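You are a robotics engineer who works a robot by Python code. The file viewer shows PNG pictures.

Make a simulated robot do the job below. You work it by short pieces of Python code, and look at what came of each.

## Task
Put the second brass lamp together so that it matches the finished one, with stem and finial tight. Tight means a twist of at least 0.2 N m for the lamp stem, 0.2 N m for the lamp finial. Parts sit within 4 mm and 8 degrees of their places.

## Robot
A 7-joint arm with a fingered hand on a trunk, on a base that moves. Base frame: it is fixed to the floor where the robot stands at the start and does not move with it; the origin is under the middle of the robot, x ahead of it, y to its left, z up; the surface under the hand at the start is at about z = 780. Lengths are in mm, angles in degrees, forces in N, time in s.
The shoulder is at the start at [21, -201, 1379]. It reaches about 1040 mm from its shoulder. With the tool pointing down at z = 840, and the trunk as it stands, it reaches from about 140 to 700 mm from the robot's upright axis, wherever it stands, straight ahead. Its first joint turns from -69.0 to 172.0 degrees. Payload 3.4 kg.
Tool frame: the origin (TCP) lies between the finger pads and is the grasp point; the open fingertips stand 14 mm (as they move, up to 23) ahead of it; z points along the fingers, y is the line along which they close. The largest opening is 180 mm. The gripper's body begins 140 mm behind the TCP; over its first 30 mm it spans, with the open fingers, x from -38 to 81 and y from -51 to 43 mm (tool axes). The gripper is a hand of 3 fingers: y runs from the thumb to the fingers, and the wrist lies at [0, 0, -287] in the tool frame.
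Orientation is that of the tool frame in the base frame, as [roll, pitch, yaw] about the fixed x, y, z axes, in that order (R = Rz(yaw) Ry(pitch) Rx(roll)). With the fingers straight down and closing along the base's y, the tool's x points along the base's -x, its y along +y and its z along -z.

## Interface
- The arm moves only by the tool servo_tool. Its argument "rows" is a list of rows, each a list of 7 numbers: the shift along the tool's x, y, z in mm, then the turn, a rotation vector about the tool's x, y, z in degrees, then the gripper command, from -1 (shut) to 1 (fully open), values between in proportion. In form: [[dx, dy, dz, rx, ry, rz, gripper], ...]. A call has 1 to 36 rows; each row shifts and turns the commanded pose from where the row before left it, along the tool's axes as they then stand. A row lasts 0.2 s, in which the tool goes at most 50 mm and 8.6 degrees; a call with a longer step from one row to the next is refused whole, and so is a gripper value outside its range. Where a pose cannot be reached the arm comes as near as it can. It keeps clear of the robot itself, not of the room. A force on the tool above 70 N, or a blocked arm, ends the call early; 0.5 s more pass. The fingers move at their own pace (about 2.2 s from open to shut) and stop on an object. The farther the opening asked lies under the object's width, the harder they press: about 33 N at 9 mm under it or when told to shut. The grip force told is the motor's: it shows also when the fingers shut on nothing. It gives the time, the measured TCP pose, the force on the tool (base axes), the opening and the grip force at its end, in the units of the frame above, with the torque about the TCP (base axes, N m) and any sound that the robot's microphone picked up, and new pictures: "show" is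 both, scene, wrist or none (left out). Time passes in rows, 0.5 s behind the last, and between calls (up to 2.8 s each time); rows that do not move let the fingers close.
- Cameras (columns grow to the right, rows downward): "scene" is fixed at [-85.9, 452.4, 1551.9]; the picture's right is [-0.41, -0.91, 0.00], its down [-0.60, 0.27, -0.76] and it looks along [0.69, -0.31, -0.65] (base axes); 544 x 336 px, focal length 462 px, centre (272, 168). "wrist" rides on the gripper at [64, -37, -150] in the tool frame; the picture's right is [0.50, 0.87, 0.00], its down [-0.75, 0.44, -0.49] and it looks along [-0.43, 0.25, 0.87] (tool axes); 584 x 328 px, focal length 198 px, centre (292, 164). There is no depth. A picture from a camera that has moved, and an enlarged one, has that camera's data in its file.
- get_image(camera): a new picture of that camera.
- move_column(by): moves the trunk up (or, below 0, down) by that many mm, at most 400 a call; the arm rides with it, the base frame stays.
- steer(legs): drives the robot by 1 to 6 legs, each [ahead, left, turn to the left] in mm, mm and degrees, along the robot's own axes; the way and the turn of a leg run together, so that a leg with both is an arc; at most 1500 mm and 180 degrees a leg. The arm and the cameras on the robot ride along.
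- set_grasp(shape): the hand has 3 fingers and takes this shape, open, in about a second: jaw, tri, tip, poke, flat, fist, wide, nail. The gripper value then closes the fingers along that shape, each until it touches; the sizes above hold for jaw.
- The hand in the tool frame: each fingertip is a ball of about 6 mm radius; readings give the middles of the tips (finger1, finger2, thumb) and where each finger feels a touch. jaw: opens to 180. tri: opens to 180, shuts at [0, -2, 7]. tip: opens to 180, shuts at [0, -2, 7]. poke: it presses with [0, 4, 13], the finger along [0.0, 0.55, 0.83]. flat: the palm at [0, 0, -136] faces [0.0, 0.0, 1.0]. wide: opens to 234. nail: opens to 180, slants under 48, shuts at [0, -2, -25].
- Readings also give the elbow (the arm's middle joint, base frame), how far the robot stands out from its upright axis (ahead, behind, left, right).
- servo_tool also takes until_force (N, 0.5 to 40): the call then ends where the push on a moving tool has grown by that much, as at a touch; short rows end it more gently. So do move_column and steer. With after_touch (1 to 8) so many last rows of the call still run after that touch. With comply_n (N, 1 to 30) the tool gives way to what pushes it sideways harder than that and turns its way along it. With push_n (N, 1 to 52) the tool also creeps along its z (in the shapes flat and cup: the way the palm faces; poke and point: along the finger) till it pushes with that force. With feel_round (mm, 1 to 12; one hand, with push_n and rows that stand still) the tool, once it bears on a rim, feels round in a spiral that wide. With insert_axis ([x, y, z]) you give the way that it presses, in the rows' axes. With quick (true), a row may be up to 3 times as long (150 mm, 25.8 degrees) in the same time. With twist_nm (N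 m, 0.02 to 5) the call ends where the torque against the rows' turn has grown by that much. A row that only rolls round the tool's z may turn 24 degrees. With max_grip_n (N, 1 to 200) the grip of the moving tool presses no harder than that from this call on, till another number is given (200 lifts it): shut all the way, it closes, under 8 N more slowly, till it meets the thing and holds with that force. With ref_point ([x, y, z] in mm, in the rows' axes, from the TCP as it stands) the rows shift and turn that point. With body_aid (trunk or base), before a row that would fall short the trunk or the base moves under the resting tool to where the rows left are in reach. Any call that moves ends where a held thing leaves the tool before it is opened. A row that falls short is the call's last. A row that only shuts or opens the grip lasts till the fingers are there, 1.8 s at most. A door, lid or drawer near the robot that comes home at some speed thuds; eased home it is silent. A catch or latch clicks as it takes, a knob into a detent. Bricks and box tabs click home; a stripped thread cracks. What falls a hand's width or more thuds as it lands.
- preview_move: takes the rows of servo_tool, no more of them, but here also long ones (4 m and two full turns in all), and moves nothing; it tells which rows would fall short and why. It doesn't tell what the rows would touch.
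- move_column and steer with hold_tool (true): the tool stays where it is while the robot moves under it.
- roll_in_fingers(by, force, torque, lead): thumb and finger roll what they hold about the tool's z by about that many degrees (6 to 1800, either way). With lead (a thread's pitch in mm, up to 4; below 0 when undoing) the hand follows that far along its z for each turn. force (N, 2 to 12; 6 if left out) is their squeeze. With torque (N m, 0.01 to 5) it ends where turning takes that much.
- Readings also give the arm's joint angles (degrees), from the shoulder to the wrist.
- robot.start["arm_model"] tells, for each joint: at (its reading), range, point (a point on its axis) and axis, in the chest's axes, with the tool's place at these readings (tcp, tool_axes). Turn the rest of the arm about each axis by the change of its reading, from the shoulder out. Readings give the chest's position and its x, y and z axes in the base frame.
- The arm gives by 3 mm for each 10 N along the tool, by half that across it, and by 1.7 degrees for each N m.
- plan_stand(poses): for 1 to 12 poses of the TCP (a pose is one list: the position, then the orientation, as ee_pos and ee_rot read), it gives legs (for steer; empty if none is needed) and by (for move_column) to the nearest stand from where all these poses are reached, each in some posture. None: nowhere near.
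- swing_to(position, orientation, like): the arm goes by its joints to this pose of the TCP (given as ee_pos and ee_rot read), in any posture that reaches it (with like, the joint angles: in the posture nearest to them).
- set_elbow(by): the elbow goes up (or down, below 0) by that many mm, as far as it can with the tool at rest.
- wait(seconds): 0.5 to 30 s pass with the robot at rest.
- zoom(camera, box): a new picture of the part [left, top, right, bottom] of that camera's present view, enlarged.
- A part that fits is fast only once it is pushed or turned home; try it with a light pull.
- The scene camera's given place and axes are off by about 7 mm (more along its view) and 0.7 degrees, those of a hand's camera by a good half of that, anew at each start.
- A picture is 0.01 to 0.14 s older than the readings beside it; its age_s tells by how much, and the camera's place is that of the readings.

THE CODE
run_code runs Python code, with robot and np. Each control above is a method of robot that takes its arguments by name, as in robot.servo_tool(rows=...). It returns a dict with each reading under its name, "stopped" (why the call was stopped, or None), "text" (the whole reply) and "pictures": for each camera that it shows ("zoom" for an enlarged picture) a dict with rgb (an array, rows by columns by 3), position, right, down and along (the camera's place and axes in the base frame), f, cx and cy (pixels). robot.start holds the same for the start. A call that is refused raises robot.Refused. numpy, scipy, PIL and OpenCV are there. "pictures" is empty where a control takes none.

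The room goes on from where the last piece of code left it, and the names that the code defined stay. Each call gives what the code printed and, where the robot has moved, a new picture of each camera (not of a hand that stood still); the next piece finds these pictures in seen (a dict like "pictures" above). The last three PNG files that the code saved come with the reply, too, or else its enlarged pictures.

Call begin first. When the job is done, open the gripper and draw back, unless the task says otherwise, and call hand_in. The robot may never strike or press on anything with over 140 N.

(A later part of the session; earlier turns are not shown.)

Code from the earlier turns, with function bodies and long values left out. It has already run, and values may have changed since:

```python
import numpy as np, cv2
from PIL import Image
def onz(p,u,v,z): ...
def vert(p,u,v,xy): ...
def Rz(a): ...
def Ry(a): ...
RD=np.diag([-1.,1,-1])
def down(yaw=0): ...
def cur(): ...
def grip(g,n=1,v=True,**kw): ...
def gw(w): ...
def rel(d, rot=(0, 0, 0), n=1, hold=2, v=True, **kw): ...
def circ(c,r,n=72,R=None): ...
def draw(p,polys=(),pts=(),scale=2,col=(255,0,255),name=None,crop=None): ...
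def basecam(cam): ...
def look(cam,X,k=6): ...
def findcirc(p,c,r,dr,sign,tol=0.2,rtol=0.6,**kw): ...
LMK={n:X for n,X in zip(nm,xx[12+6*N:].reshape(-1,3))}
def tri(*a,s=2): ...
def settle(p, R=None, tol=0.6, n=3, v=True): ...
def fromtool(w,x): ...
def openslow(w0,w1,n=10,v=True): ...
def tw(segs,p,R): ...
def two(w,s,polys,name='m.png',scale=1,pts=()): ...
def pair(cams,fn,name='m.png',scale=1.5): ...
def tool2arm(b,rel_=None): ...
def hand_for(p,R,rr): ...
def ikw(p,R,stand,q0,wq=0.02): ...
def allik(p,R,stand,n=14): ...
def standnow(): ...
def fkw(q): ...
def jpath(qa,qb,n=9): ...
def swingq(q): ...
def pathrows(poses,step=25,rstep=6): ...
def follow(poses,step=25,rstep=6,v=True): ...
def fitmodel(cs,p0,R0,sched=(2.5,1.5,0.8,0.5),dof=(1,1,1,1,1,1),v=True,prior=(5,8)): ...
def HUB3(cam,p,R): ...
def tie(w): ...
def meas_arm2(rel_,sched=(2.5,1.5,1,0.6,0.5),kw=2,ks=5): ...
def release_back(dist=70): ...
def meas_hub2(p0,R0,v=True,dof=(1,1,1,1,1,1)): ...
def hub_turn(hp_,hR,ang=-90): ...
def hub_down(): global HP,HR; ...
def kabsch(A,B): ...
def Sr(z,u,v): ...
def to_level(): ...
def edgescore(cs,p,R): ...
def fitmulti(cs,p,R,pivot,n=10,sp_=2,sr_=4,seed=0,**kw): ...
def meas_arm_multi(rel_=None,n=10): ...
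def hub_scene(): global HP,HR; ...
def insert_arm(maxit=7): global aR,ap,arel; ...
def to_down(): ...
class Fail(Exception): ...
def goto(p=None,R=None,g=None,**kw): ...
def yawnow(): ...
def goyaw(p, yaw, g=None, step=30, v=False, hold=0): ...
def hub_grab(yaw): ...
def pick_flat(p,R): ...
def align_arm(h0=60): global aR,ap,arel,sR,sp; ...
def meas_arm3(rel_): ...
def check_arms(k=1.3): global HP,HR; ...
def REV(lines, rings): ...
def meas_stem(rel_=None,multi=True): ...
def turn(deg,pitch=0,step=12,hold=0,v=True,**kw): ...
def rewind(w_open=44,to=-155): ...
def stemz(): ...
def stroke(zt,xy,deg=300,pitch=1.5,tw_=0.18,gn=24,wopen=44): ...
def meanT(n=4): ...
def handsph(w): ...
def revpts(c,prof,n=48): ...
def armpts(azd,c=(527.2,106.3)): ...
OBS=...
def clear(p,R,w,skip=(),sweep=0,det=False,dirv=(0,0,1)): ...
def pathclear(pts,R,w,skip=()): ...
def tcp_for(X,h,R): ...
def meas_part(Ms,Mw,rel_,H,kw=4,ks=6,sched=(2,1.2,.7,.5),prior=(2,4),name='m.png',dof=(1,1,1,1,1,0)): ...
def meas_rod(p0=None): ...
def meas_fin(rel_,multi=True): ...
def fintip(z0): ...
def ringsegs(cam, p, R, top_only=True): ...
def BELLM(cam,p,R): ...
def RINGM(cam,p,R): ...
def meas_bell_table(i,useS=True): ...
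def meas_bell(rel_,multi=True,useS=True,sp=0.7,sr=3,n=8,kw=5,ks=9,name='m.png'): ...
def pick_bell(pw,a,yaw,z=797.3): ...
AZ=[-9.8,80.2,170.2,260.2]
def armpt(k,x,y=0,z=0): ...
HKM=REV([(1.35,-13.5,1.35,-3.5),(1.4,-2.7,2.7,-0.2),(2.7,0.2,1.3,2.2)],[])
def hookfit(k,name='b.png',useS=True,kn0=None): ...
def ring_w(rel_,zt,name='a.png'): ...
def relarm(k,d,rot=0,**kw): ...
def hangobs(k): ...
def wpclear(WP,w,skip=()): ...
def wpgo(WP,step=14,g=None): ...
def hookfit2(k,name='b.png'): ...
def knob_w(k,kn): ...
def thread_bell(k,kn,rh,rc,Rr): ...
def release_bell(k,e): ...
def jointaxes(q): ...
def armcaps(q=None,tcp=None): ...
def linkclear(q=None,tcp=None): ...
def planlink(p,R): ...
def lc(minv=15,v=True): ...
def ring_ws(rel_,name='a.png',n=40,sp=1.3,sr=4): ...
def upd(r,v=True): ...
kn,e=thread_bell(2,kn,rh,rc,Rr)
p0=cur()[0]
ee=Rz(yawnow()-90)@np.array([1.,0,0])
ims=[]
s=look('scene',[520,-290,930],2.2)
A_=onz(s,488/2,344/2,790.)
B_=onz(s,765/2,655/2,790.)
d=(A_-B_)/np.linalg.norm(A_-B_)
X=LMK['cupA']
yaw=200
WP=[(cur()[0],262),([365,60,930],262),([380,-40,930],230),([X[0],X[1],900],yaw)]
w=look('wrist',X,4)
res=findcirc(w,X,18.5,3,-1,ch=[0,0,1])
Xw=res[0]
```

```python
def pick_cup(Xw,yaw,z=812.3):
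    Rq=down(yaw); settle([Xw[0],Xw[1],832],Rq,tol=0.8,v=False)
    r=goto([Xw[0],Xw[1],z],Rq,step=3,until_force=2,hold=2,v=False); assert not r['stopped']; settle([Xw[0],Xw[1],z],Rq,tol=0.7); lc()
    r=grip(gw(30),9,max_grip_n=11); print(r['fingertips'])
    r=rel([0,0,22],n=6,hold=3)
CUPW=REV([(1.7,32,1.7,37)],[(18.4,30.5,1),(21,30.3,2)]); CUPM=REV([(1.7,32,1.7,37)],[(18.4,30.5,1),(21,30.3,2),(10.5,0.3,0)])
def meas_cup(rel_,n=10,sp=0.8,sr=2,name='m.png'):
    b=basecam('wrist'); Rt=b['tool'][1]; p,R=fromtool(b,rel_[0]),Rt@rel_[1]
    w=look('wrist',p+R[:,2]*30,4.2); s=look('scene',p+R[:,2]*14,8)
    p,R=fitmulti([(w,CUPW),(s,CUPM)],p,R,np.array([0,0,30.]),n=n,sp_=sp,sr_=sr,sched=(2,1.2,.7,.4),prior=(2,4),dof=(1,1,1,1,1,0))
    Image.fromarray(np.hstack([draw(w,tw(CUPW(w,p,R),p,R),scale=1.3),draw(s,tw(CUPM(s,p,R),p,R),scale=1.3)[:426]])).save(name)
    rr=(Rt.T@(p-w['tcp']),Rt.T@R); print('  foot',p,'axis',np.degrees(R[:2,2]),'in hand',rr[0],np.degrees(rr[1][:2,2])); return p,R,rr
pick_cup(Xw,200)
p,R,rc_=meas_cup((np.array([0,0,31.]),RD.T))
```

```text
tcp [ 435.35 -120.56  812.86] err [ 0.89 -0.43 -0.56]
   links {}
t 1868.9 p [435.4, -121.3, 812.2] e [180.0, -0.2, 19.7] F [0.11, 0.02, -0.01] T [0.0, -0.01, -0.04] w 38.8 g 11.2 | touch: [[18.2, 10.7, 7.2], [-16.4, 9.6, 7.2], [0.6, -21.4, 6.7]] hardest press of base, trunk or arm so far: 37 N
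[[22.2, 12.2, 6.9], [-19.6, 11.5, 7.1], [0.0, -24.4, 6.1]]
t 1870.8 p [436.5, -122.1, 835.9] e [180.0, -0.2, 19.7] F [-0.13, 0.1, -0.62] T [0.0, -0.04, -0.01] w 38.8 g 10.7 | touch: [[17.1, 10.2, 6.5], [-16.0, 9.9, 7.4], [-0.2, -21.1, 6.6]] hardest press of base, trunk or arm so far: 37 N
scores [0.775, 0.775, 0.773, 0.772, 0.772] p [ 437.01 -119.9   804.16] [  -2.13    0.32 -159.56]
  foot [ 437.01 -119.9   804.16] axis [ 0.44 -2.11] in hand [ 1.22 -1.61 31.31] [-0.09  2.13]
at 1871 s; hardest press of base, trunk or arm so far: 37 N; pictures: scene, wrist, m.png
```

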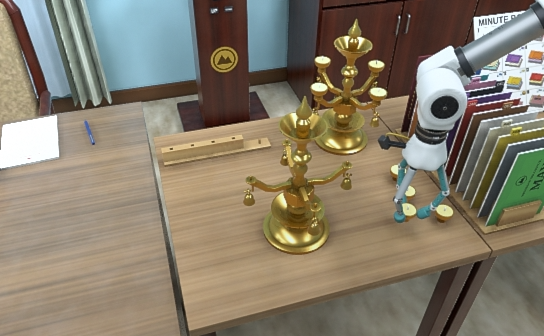

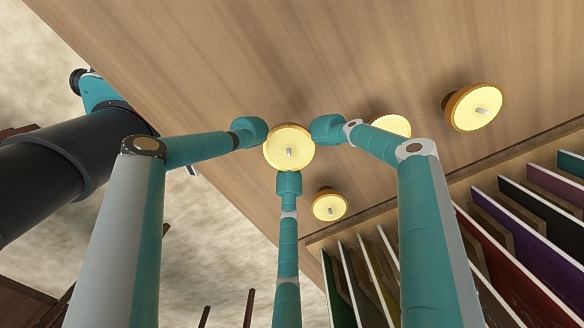

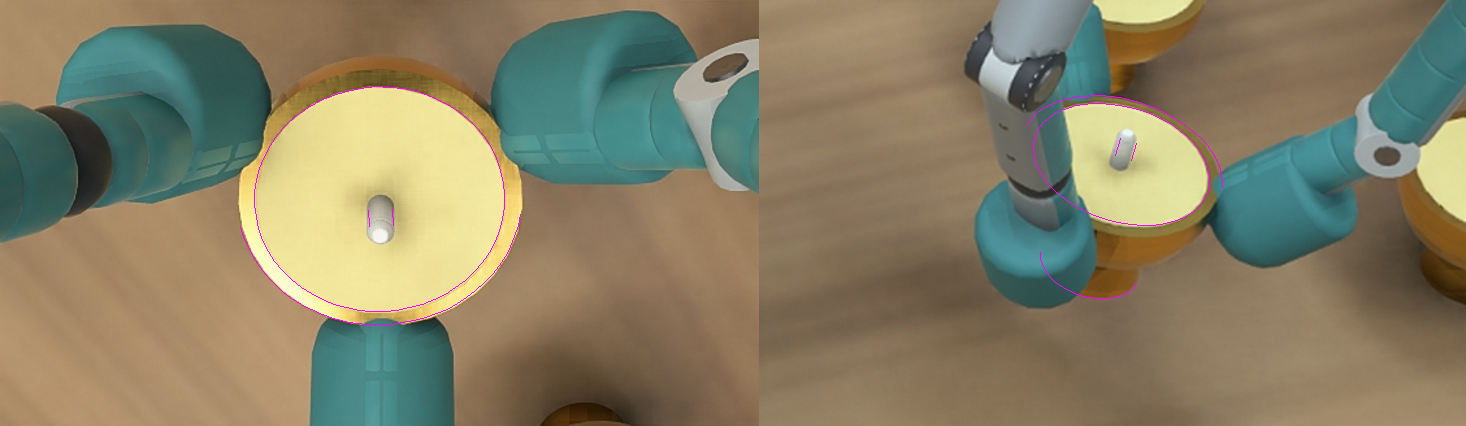

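```python
del OBS['cupA']
k=1; PIN=armpt(k,77.6,0,48.2); yaw=170
WP=[(cur()[0],200),([430,-112,1040],200),([385,20,1040],185),([385,190,1040],170),([480,250,1040],170),([PIN[0]+3,PIN[1]+22,1025],170),([PIN[0]+3,PIN[1]+22,1008],170)]
c=wpclear(WP,42); print(c,wpclear([([PIN[0],PIN[1],1020],170),([PIN[0],PIN[1],982],170)],54)); assert min([v[0] for v in c.values()]+[99])>12
for a_,b_ in zip(WP[:-1],WP[1:]): wpgo([a_,b_],step=16); lc(v=False)
rel([0,0,0],hold=3)
p,R,rc_=meas_cup(rc_)
w=look('wrist',PIN,5); s=look('scene',PIN,10); two(w,s,[circ(PIN-[0,0,9],11),circ(PIN,1.8)],name='a.png',scale=1.3)
```

```text
{} {}
t 1884.1 p [546.8, 225.6, 1009.2] e [179.9, -0.1, -9.9] F [0.17, 0.04, -0.61] T [0.04, -0.03, -0.01] w 38.8 g 10.7 | touch: [[17.7, 10.4, 7.4], [-16.6, 10.5, 6.2], [0.0, -20.7, 5.7]] hardest press of base, trunk or arm so far: 37 N
scores [0.9, 0.9, 0.9, 0.896, 0.896] p [547.98 226.24 976.31] [ -0.15   0.13 171.7 ]
  foot [547.98 226.24 976.31] axis [-0.16 -0.13] in hand [ 1.5  -0.83 31.99] [-0.03  0.26]
at 1884 s; hardest press of base, trunk or arm so far: 37 N; pictures: scene, wrist, m.png, a.png
```

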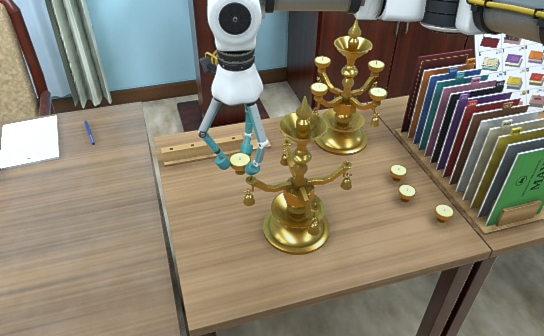

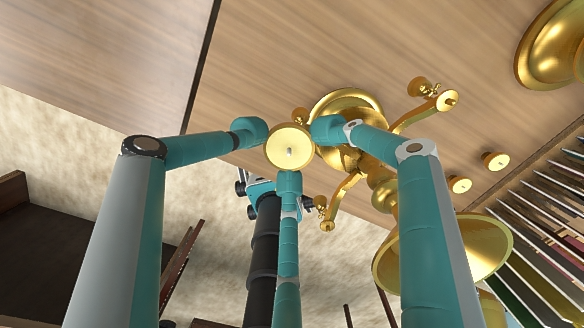

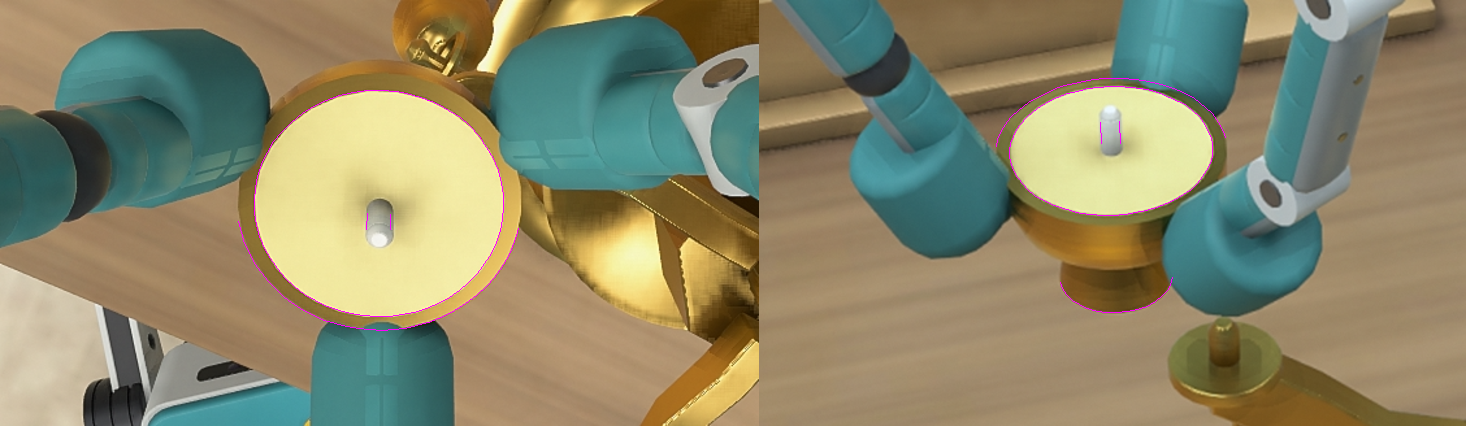

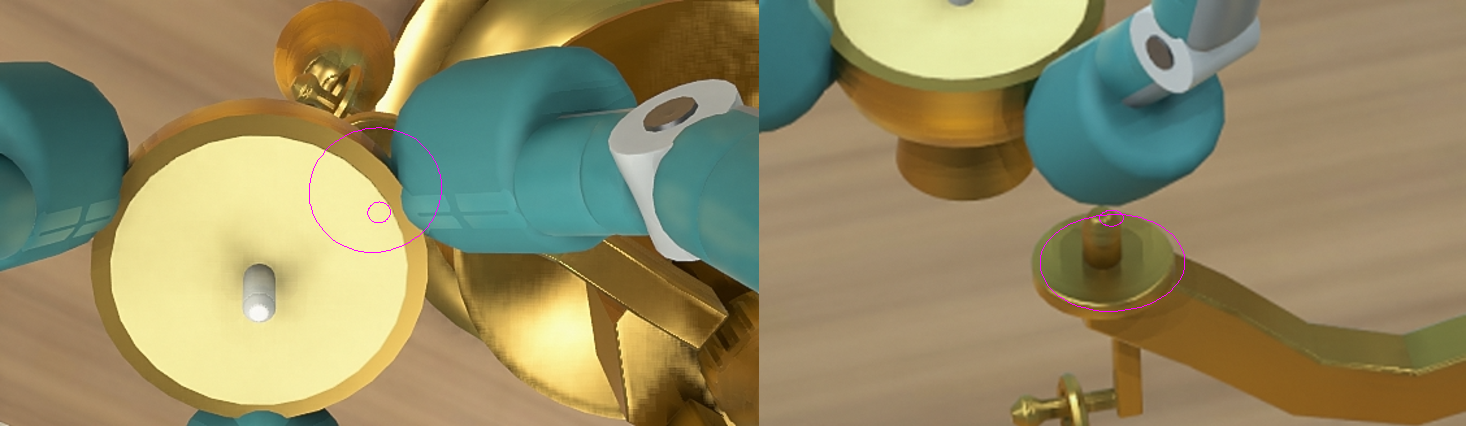

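```python
PINM=REV([(3,40,3,45.8)],[(11,39.2,2),(11,36.2,0),(1.75,48.2,1)])
def meas_pin(k,name='a.png',useS=True):
    c=armpt(k,77.6,0,0); w=look('wrist',c+[0,0,41],8); s=look('scene',c+[0,0,41],14); w['noteal']=True; s['noteal']=True
    cs=[(w,PINM)]+([(s,PINM)] if useS else [])
    p,R=fitmulti(cs,c,np.eye(3),np.zeros(3),n=24,sp_=1.3,sr_=0,sched=(1.5,1,.6,.4),prior=(3,1),dof=(1,1,1 if useS else 0,0,0,0))
    pair([w,s],lambda cc:tw(PINM(cc,p,R),p,R),name=name,scale=1.3); print('  disc top',p+[0,0,39.2],'dev',Rz(AZ[k]).T@(p-c)); return p+[0,0,39.2]
def peek(k,yaw,d=17,z=1008):
    X=armpt(k,77.6,0,0)+Rz(yaw+30)@np.array([d,0,0]); X[2]=z; print(clear(X,down(yaw),42,det=True)); return X
X=peek(1,170); goto(X,down(170),step=6,hold=3)
D=meas_pin(1); p,R,rc_=meas_cup(rc_)
```

```text
{'top': (17.1, 0, 0)}
t 1886.0 p [528.7, 199.4, 1006.7] e [-179.9, 0.5, -9.9] F [0.13, -0.27, -0.86] T [0.03, -0.01, 0.02] w 38.8 g 11.2 | touch: [[18.8, 11.1, 6.9], [-15.5, 10.3, 7.5], [-0.1, -21.3, 6.5]] hardest press of base, trunk or arm so far: 37 N
scores [0.617, 0.615, 0.613, 0.611, 0.611] p [545.29 206.06 911.96] [0. 0. 0.]
  disc top [545.29 206.06 951.16] dev [ 1.38 -0.84  0.66]
scores [0.899, 0.894, 0.893, 0.885, 0.879] p [529.35 200.1  974.39] [ -1.46  -0.84 172.26]
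  foot [529.35 200.1  974.39] axis [ 0.63 -1.56] in hand [ 1.39 -0.95 32.28] [0.39 1.33]
at 1886 s; hardest press of base, trunk or arm so far: 37 N; pictures: scene, wrist, a.png, m.png
```

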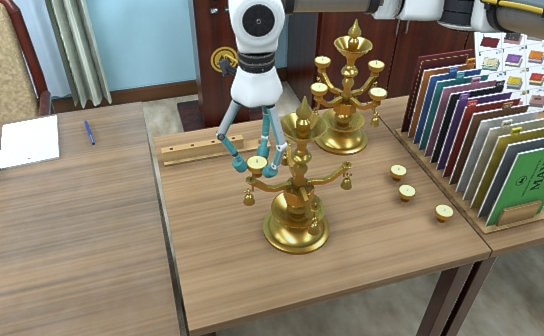

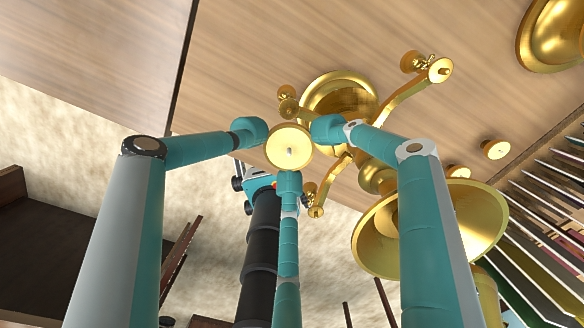

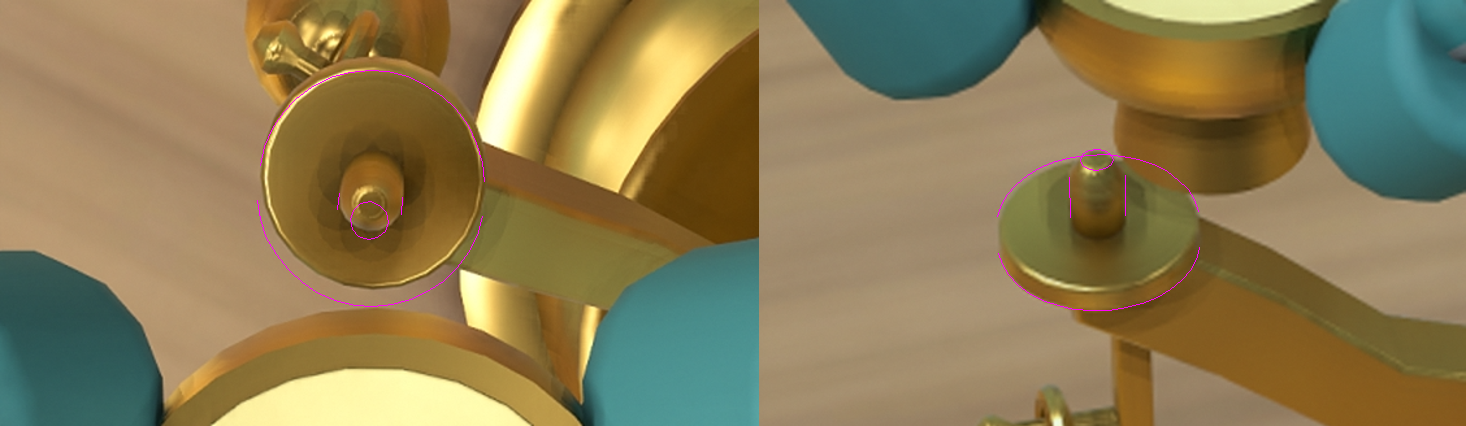

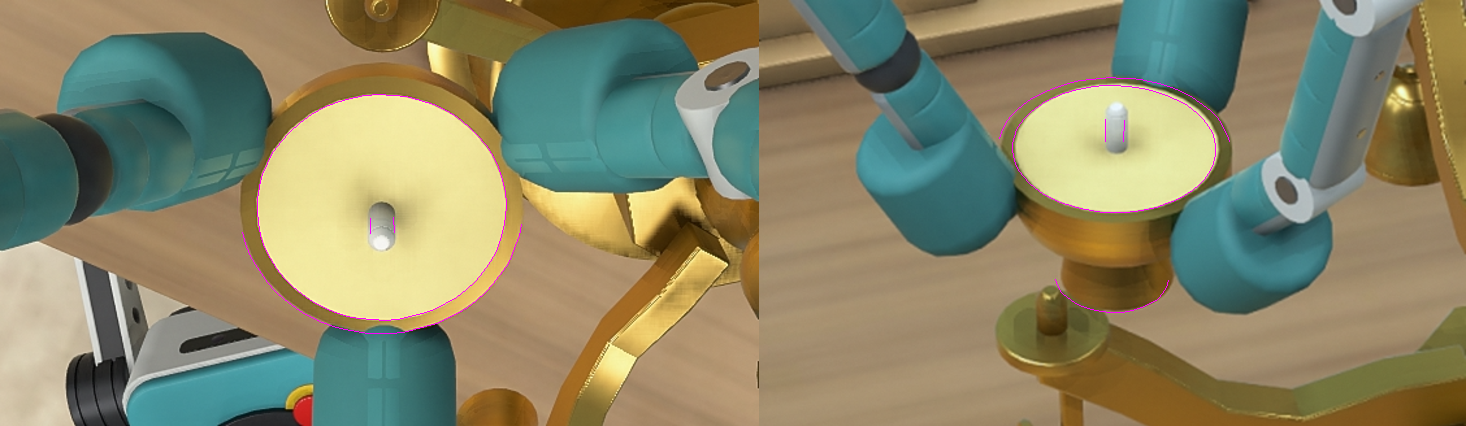

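```python
def pincams(k):
    c=armpt(k,77.6,0,0); return look('wrist',c+[0,0,41],8),look('scene',c+[0,0,41],14)
wp_,sp_=pincams(1)
tip,e=tri((wp_,369,207),(sp_,1096-759,159),s=1.3); print(tip,e)
dc,e=tri((wp_,373,178),(sp_,1098.5-759,226),s=1.3); print(dc,e)
pair([wp_,sp_],lambda cc:tw(PINM(cc,tip-[0,0,48.2],np.eye(3)),tip-[0,0,48.2],np.eye(3)),name='a.png',scale=1.3)
```

```text
[546.25 206.22 959.51] [0.34 0.34]
[546.43 206.06 949.57] [0.35 0.35]
at 1886 s; hardest press of base, trunk or arm so far: 37 N; pictures: a.png
```

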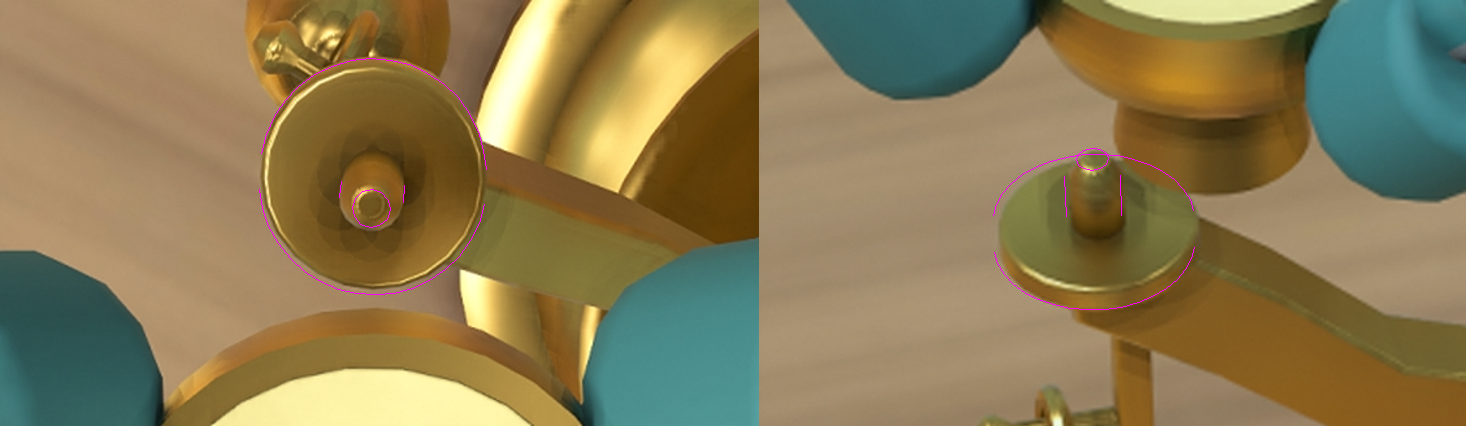

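```python
def over_pin(tip,yaw):
    global rc_
    Rq=down(yaw); T0=tcp_for(tip+[0,0,3.0],rc_[0],Rq); goto(T0+[0,0,5],Rq,step=5,hold=1,v=False); settle(T0,Rq,tol=0.6,v=False)
    for i in range(3):
        p,R,rc_=meas_cup(rc_,n=6); e=(tip-p)[:2]; print('  err',e)
        if np.linalg.norm(e)<0.55: break
        rel([e[0],e[1],0],n=2,hold=3,v=False)
    return p
tip=np.array([546.3,206.1,959.4]); p=over_pin(tip,170)
```

```text
scores [0.872, 0.872, 0.872, 0.872, 0.868] p [546.11 205.78 962.9 ] [  0.26  -0.49 172.06]
  foot [546.11 205.78 962.9 ] axis [0.52 0.19] in hand [ 1.59 -0.74 31.63] [ 0.48 -0.08]
  err [0.19 0.32]
at 1889 s; hardest press of base, trunk or arm so far: 37 N; pictures: scene, wrist, m.png
```

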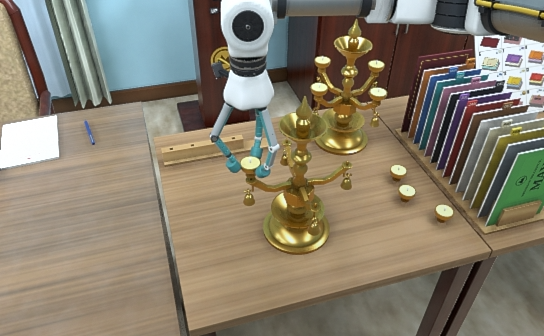

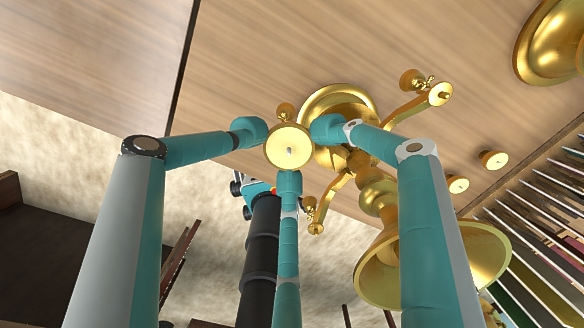

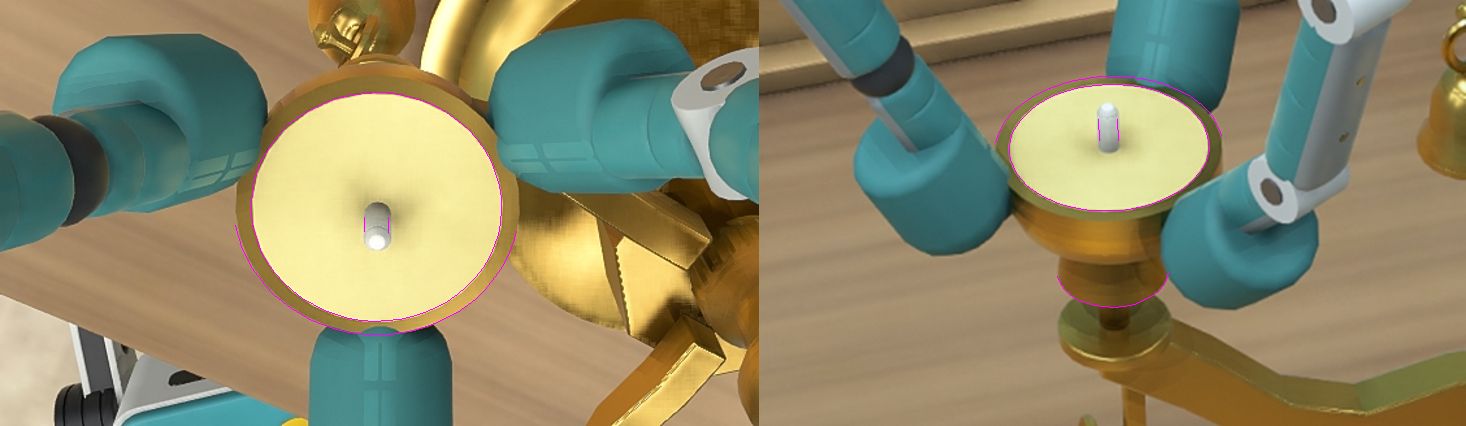

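```python
def lower_cup(p,tip,f=1.5):
    d=p[2]-(tip[2]-9.3)+0.8
    r=rel([0,0,-d],n=int(d)+1,hold=3,until_force=f)
    p2,R,rr=meas_cup(rc_,n=8); print('  gap',round(p2[2]-(tip[2]-9.3),1),'offset',(p2-tip)[:2]); return p2,R,rr
p2,R,rr=lower_cup(p,tip)
```

```text
t 1892.5 p [545.5, 205.4, 981.9] e [179.8, -0.1, -9.8] F [0.7, 0.42, 0.33] T [-0.03, 0.0, -0.02] w 39.1 g 11.2 | touch: [[17.7, 10.8, 7.2], [-16.3, 9.1, 6.2], [-0.7, -21.1, 5.3]] hardest press of base, trunk or arm so far: 37 N stopped in row 16: the force on the tool changed by as much as was asked; the commanded pose now lies on the row's line, as far along as the tool got
scores [0.888, 0.886, 0.883, 0.881, 0.88] p [546.73 206.34 949.91] [  0.02  -0.5  172.59]
  foot [546.73 206.34 949.91] axis [ 0.5  -0.04] in hand [ 1.35 -0.89 31.22] [0.6  0.16]
  gap -0.2 offset [0.43 0.24]
at 1892 s; hardest press of base, trunk or arm so far: 37 N; pictures: scene, wrist, m.png
```

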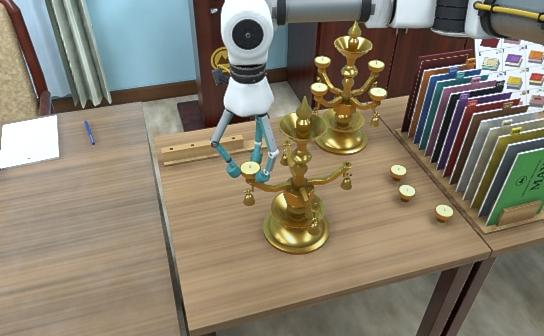

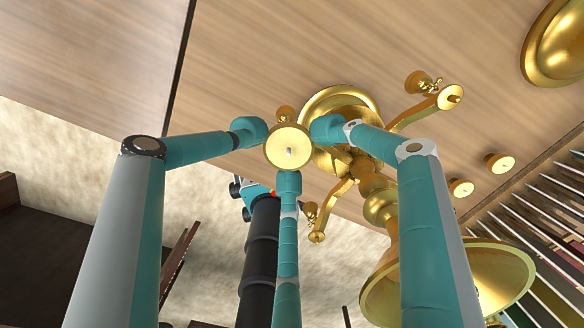

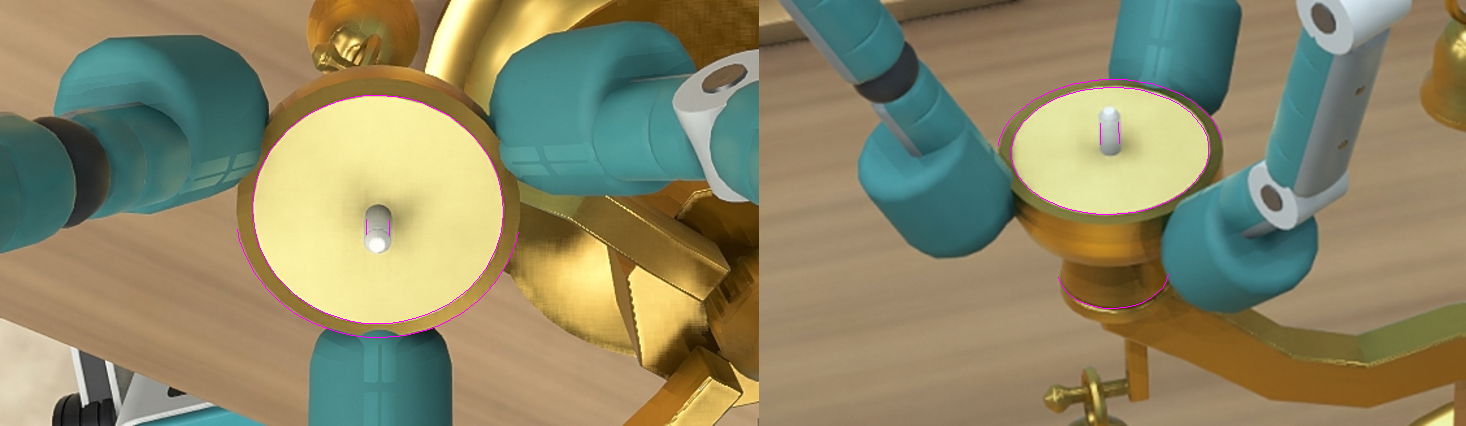

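```python
def release_cup(k,yaw):
    openslow(34,46,8,v=False); openslow(46,54,3); p=cur()[0]
    goto([p[0],p[1],1000],down(yaw),step=4,v=False); goto([p[0],p[1],1040],down(yaw),step=8,hold=2,v=False)
    OBS['set%d'%k]=revpts(armpt(k,77.6)[:2],[(11,950),(11,965),(21,975),(21,982),(1,982),(1,990)])
    b=basecam('wrist'); Rt=b['tool'][1]; return meas_cup((Rt.T@(armpt(k,77.6,0,39)+[0,0,0]-b['tcp']),Rt.T),n=10,sp=1.2,sr=1,name='b.png')
release_cup(1,170)
def travel(WP,w,g=None,step=18,minc=12):
    c=wpclear(WP,w); print(c); assert min([v[0] for v in c.values()]+[99])>minc
    for a_,b_ in zip(WP[:-1],WP[1:]): wpgo([a_,b_],step=step,g=g); lc(v=False)
def hover_cup(X,yaw):
    goto([X[0],X[1],846],down(yaw),step=10,hold=3,v=False); lc()
    w=look('wrist',X,4); res=findcirc(w,X,18.4,3,-1,ch=[0,0,1]); print(res[:2]); draw(w,[circ(res[0],18.4),circ(res[0],21)],scale=1.2,name='a.png'); return res[0]
X=LMK['cupB']
travel([(cur()[0],170),([490,250,1045],170),([380,200,1045],170),([380,20,1045],170),([440,-110,1020],150),([X[0],X[1],930],138)],54,g=gw(52))
Xw=hover_cup(X,138)
```

```text
t 1895.8 p [545.6, 205.4, 981.4] e [179.8, 0.0, -9.8] F [-0.07, -0.16, -0.23] T [0.02, -0.06, -0.03] w 52.2 g 0.1 | hardest press of base, trunk or arm so far: 37 N
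scores [0.971, 0.97, 0.697, 0.507, 0.501] p [546.72 205.82 950.01] [-0.92  0.48 -0.15]
  foot [546.72 205.82 950.01] axis [0.48 0.92] in hand [ 0.06 -1.1  90.81] [ 0.31 -1.19]
{}
   links {}
(array([ 506.71, -177.42,  810.99]), np.float64(18.298137705038442))
at 1912 s; hardest press of base, trunk or arm so far: 37 N; pictures: scene, wrist, b.png, a.png
```

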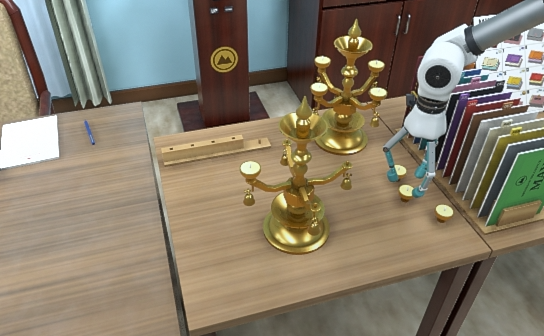

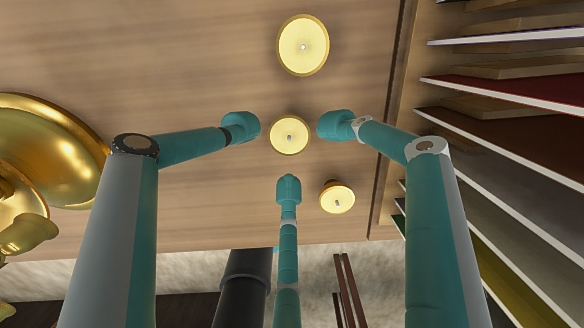

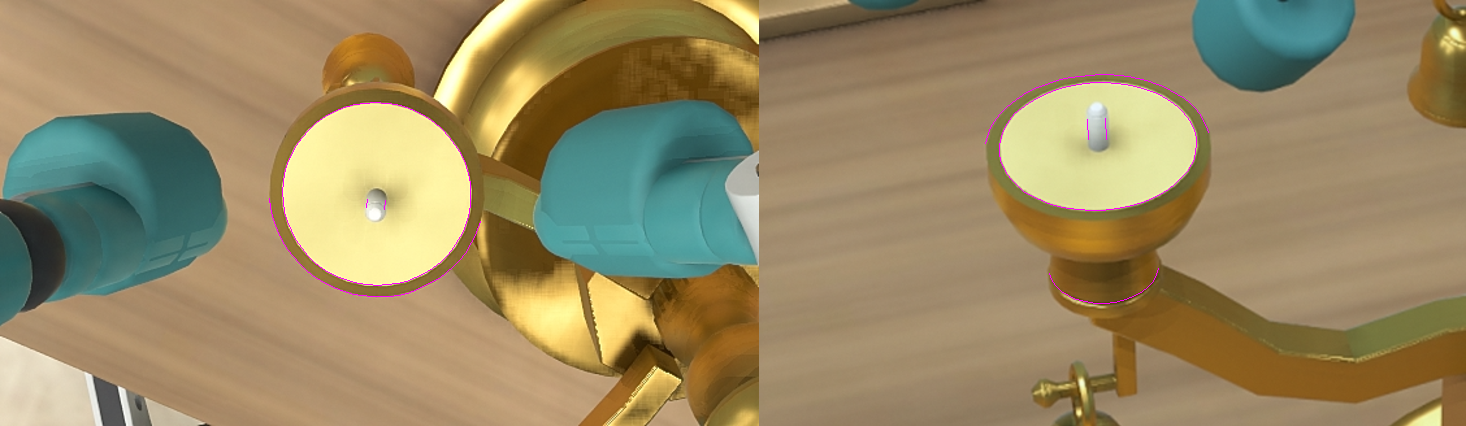

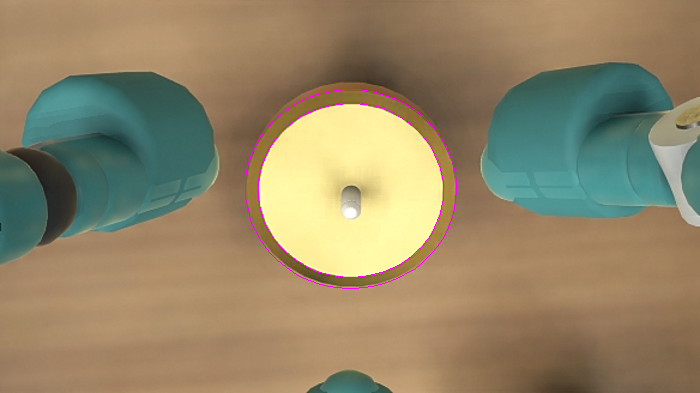

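```python
pick_cup(Xw,138); del OBS['cupB']
k=0; yaw=200
travel([(cur()[0],138),([510,-165,1040],138),([590,-70,1040],150),([660,20,1040],190),([665,100,1035],200),([655,140,1010],200)],42,step=15)
rel([0,0,0],hold=3)
p,R,rc_=meas_cup((np.array([1,-1,32.]),RD.T))
```

```text
tcp [ 505.21 -176.74  811.59] err [ 1.5  -0.68  0.71]
   links {'wrist-files': 68.6}
t 1920.3 p [505.4, -177.3, 811.1] e [-179.8, 0.4, -42.0] F [-0.03, 0.0, -0.02] T [0.0, 0.01, 0.02] w 37.5 g 8.0 | touch: [[17.3, 11.1, 6.7], [-18.2, 9.9, 7.9], [-0.6, -21.3, 7.1]] hardest press of base, trunk or arm so far: 37 N
[[21.6, 12.9, 7.0], [-19.7, 12.1, 7.0], [0.4, -25.2, 7.4]]
t 1922.2 p [504.7, -176.2, 834.5] e [-179.8, 0.4, -42.0] F [0.31, 0.05, -0.72] T [0.01, 0.03, 0.02] w 37.9 g 10.8 | touch: [[17.8, 10.3, 6.9], [-17.0, 10.3, 7.0], [0.3, -21.5, 6.8]] hardest press of base, trunk or arm so far: 37 N
{}
t 1933.9 p [655.6, 140.3, 1011.4] e [-179.9, 0.3, 20.0] F [-0.07, -0.02, -0.83] T [0.02, -0.02, 0.04] w 37.7 g 10.6 | touch: [[17.4, 11.2, 7.1], [-16.6, 10.4, 7.1], [0.3, -20.9, 7.1]] hardest press of base, trunk or arm so far: 37 N
scores [0.827, 0.827, 0.826, 0.823, 0.823] p [655.3  139.78 978.71] [   0.43   -0.42 -158.44]
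  foot [655.3  139.78 978.71] axis [0.23 0.55] in hand [-0.22  0.27 32.1 ] [ 0.1  -0.54]
at 1934 s; hardest press of base, trunk or arm so far: 37 N; pictures: scene, wrist, m.png
```

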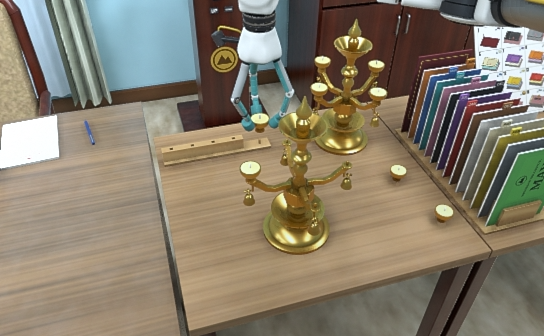

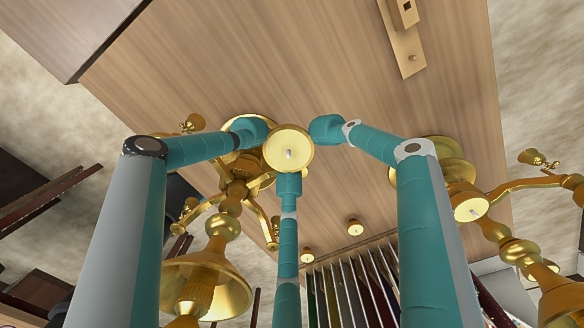

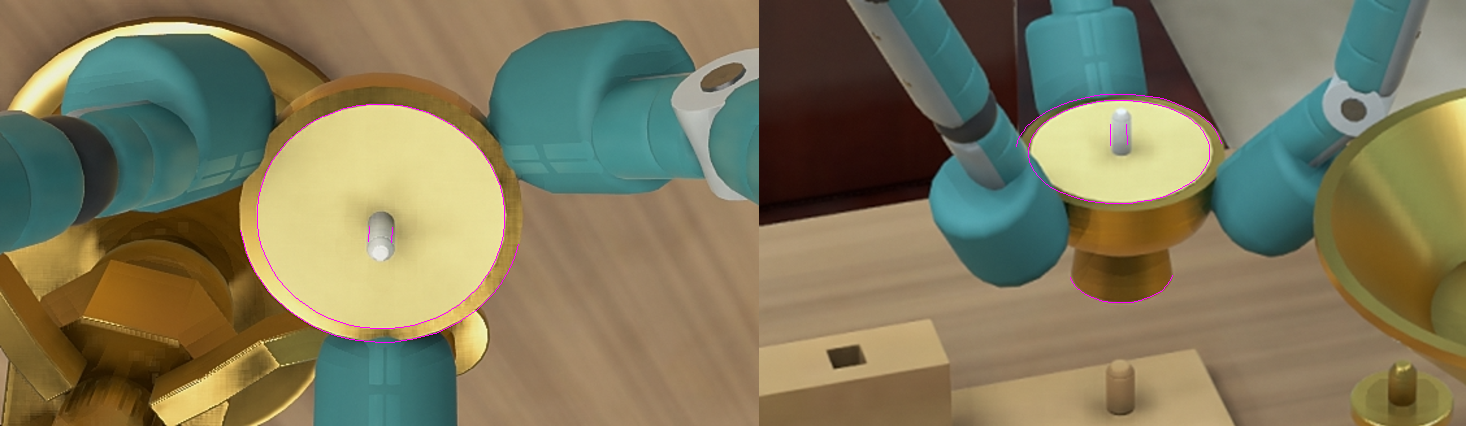

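```python
X=peek(0,200); print(wpclear([(cur()[0],200),([650,95,1008],200),(X,200)],42))
goto([650,95,1008],down(200),step=8,v=False); goto(X,down(200),step=6,hold=3); lc()
wp_,sp_=pincams(0); t0=armpt(0,77.6,0,48.2)
two(wp_,sp_,[],pts=[t0],name='a.png',scale=1.3)
```

```text
{'top': (17.8, 2, 0)}
{'top': (17.8, 2, [615.0, 76.0, 1008.0])}
t 1937.6 p [617.0, 76.5, 1007.6] e [-179.8, -0.3, 20.0] F [-0.37, -0.26, -0.37] T [0.0, 0.01, 0.0] w 37.2 g 11.2 | touch: [[17.7, 9.7, 6.4], [-17.1, 10.2, 7.3], [-0.2, -21.2, 6.7]] hardest press of base, trunk or arm so far: 37 N
   links {}
at 1938 s; hardest press of base, trunk or arm so far: 37 N; pictures: scene, wrist, a.png
```

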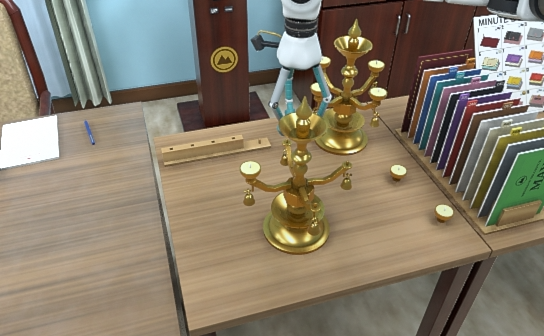

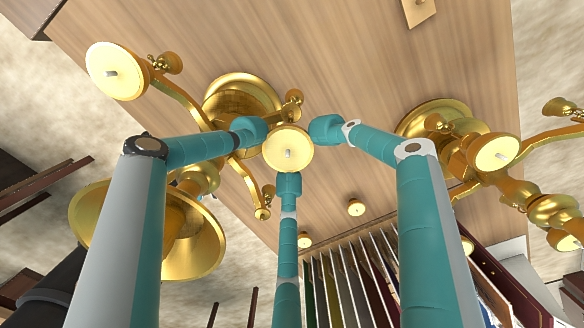

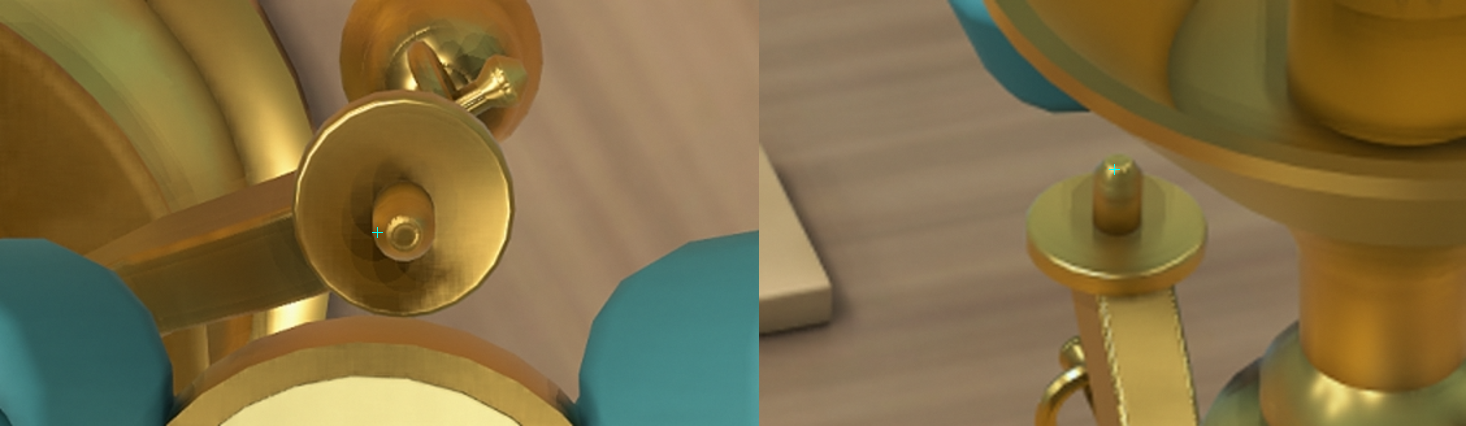

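```python
tip,e=tri((wp_,405,236),(sp_,1120-759,162),s=1.3); print(tip,e)
def knob_mark(k,kn,name='b.png'):
    wk=look('wrist',kn,9); wk['noteal']=True
    p,R=fitmulti([(wk,HKM)],kn,Rz(AZ[k])@Ry(87.2),np.zeros(3),n=14,sp_=0.8,sr_=0,sched=(1.2,.8,.5,.35),prior=(3,1),dof=(1,1,0,0,0,0))
    draw(wk,tw(HKM(wk,p,R),p,R),scale=1.2,name=name); return p
kna=knob_mark(0,tip+Rz(AZ[0])@np.array([13.2,0,-39.0])); print(kna,kna-tip)
def wax_w(rel_):
    b=basecam('wrist'); Rt=b['tool'][1]; c=fromtool(b,rel_[0]+rel_[1][:,2]*30.5); w=look('wrist',c,4.2); res=findcirc(w,c,18.4,1.5,-1,ch=[0,0,1]); return res[0]-Rt@rel_[1][:,2]*30.5
Rq=down(200); T0=tcp_for(tip+[0,0,3.0],rc_[0],Rq); goto(T0+[0,0,5],Rq,step=5,hold=1,v=False); settle(T0,Rq,tol=0.6,v=False)
knb=knob_mark(0,kna,name='a.png'); foot=wax_w(rc_); print('knob shift',knb-kna,'foot',foot,'err',(tip+knb-kna-foot))
```

```text
[627.47  87.55 958.98] [0.15 0.15]
scores [0.445, 0.442, 0.427, 0.42, 0.408] p [641.75  85.32 920.26] [ 0.  87.2 -9.8]
[641.75  85.32 920.26] [ 14.28  -2.23 -38.72]
scores [0.651, 0.626, 0.624, 0.589, 0.586] p [641.09  86.93 921.83] [ 0.  87.2 -9.8]
knob shift [-0.66  1.61  1.57] foot [626.83  87.6  962.02] err [-0.02  1.57 -1.47]
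at 1940 s; hardest press of base, trunk or arm so far: 37 N; pictures: scene, wrist, b.png, a.png
```

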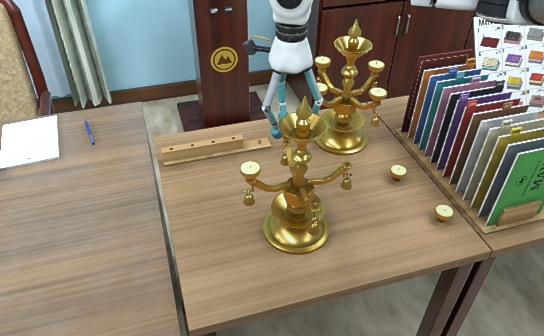

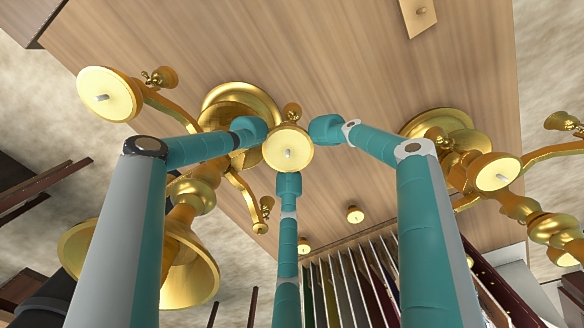

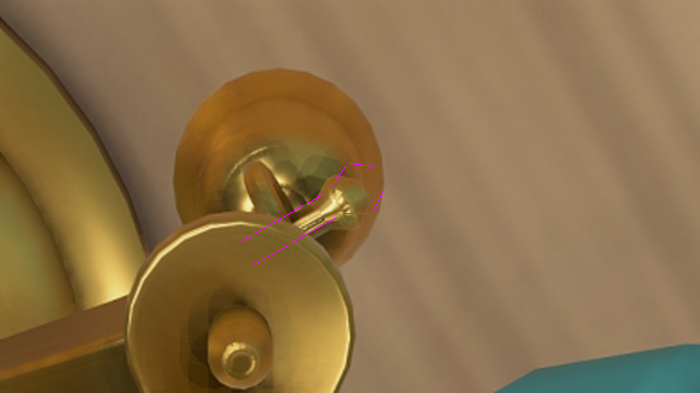

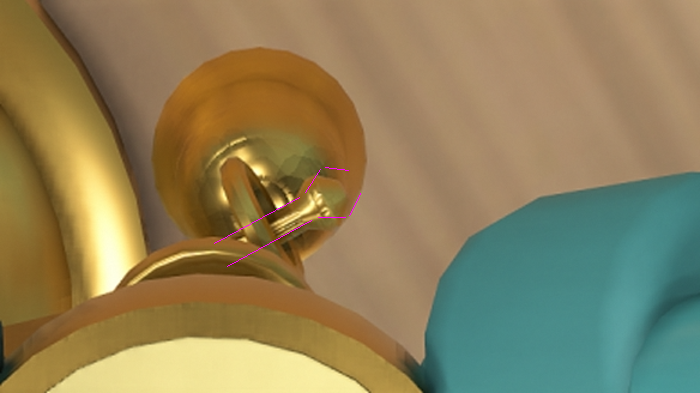

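```python
wk=look('wrist',kna,9)
A1=onz(wp_,505/1.3,80/1.3,920.); A2=onz(wk,324/1.2,200/1.2,920.); print(A1,A2,A2-A1)
tip2=tip+(A2-A1); print('err',tip2-foot)
c=tip2-[0,0,9.3]
a=draw(wp_,[circ(tip-[0,0,9.3],11),circ(tip-[0,0,12.3],11)],pts=[A1],scale=1.3); b_=draw(wk,[circ(c,11),circ(c-[0,0,3],11)],pts=[A2],scale=1.3)
s=look('scene',tip,12); c_=draw(s,[circ(foot,10.5),circ(tip2-[0,0,9.3],11)],scale=1.3)
Image.fromarray(np.hstack([a,b_])).save('a.png'); Image.fromarray(c_).save('b.png')
```

```text
[639.77  85.32 920.  ] [639.43  86.7  920.  ] [-0.34  1.38  0.  ]
err [ 0.31  1.34 -3.03]
at 1940 s; hardest press of base, trunk or arm so far: 37 N; pictures: a.png, b.png
```

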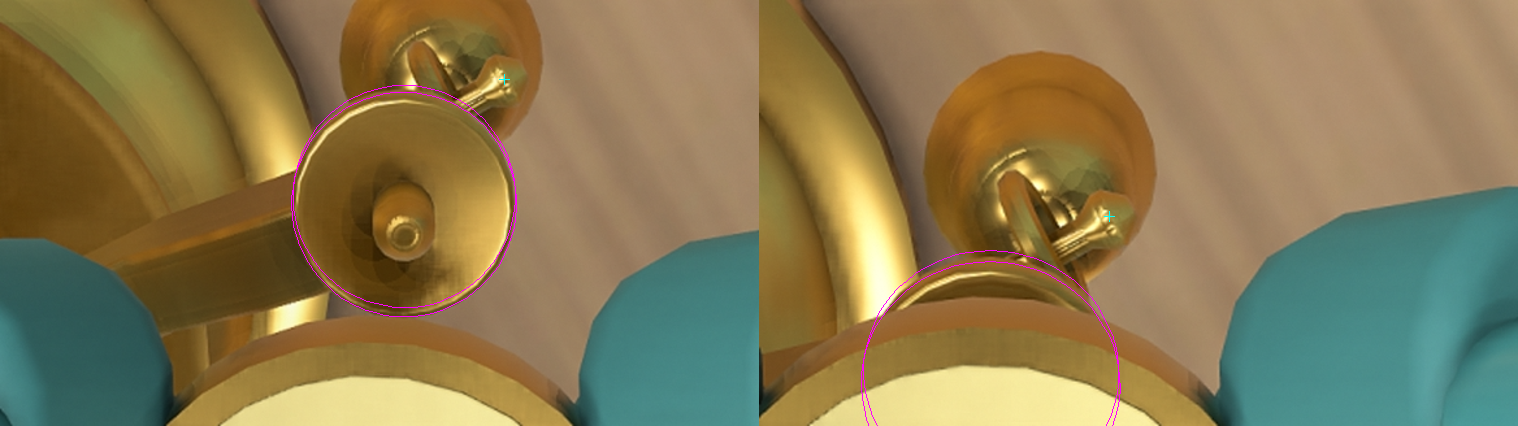

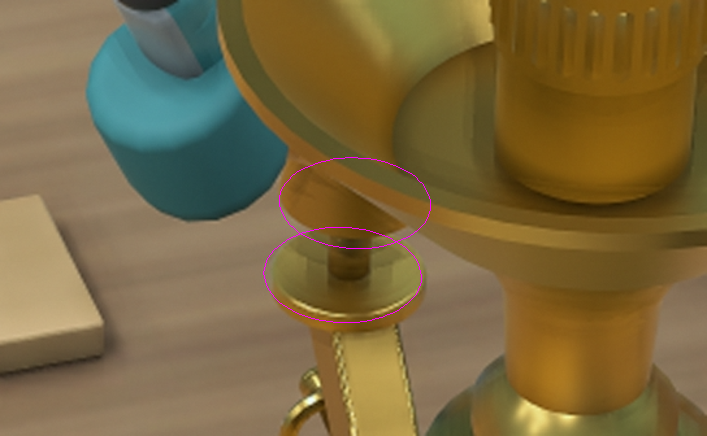

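```python
rel([0.3,1.2,0],n=2,hold=3)
z0=basecam('wrist')['tcp'][2]
r=rel([0,0,-13.5],n=14,hold=3,until_force=1.5); print('sank',z0-basecam('wrist')['tcp'][2],'foot',wax_w(rc_))
s=look('scene',tip-[0,0,5],12); w=look('wrist',tip+[0,0,15],3.5); two(w,s,[circ(tip-[0,0,9.3],11)],scale=1.3)
```

```text
t 1940.6 p [627.7, 88.3, 994.8] e [179.9, 0.2, 20.0] F [0.16, 0.17, -0.94] T [0.0, 0.0, -0.03] w 37.2 g 10.6 | touch: [[18.7, 9.3, 7.4], [-17.3, 9.9, 6.9], [-0.4, -20.9, 6.5]] hardest press of base, trunk or arm so far: 37 N
t 1944.2 p [627.8, 88.2, 981.8] e [179.9, 0.2, 20.0] F [0.92, 0.04, 0.88] T [0.01, 0.03, -0.02] w 37.3 g 10.7 | touch: [[18.0, 9.7, 6.3], [-16.4, 8.9, 6.6], [-0.2, -21.3, 6.3]] hardest press of base, trunk or arm so far: 37 N stopped in row 16: the force on the tool changed by as much as was asked; the commanded pose now lies on the row's line, as far along as the tool got
sank 13.600000000000136 foot [626.98  88.5  949.22]
at 1944 s; hardest press of base, trunk or arm so far: 37 N; pictures: scene, wrist, m.png
```

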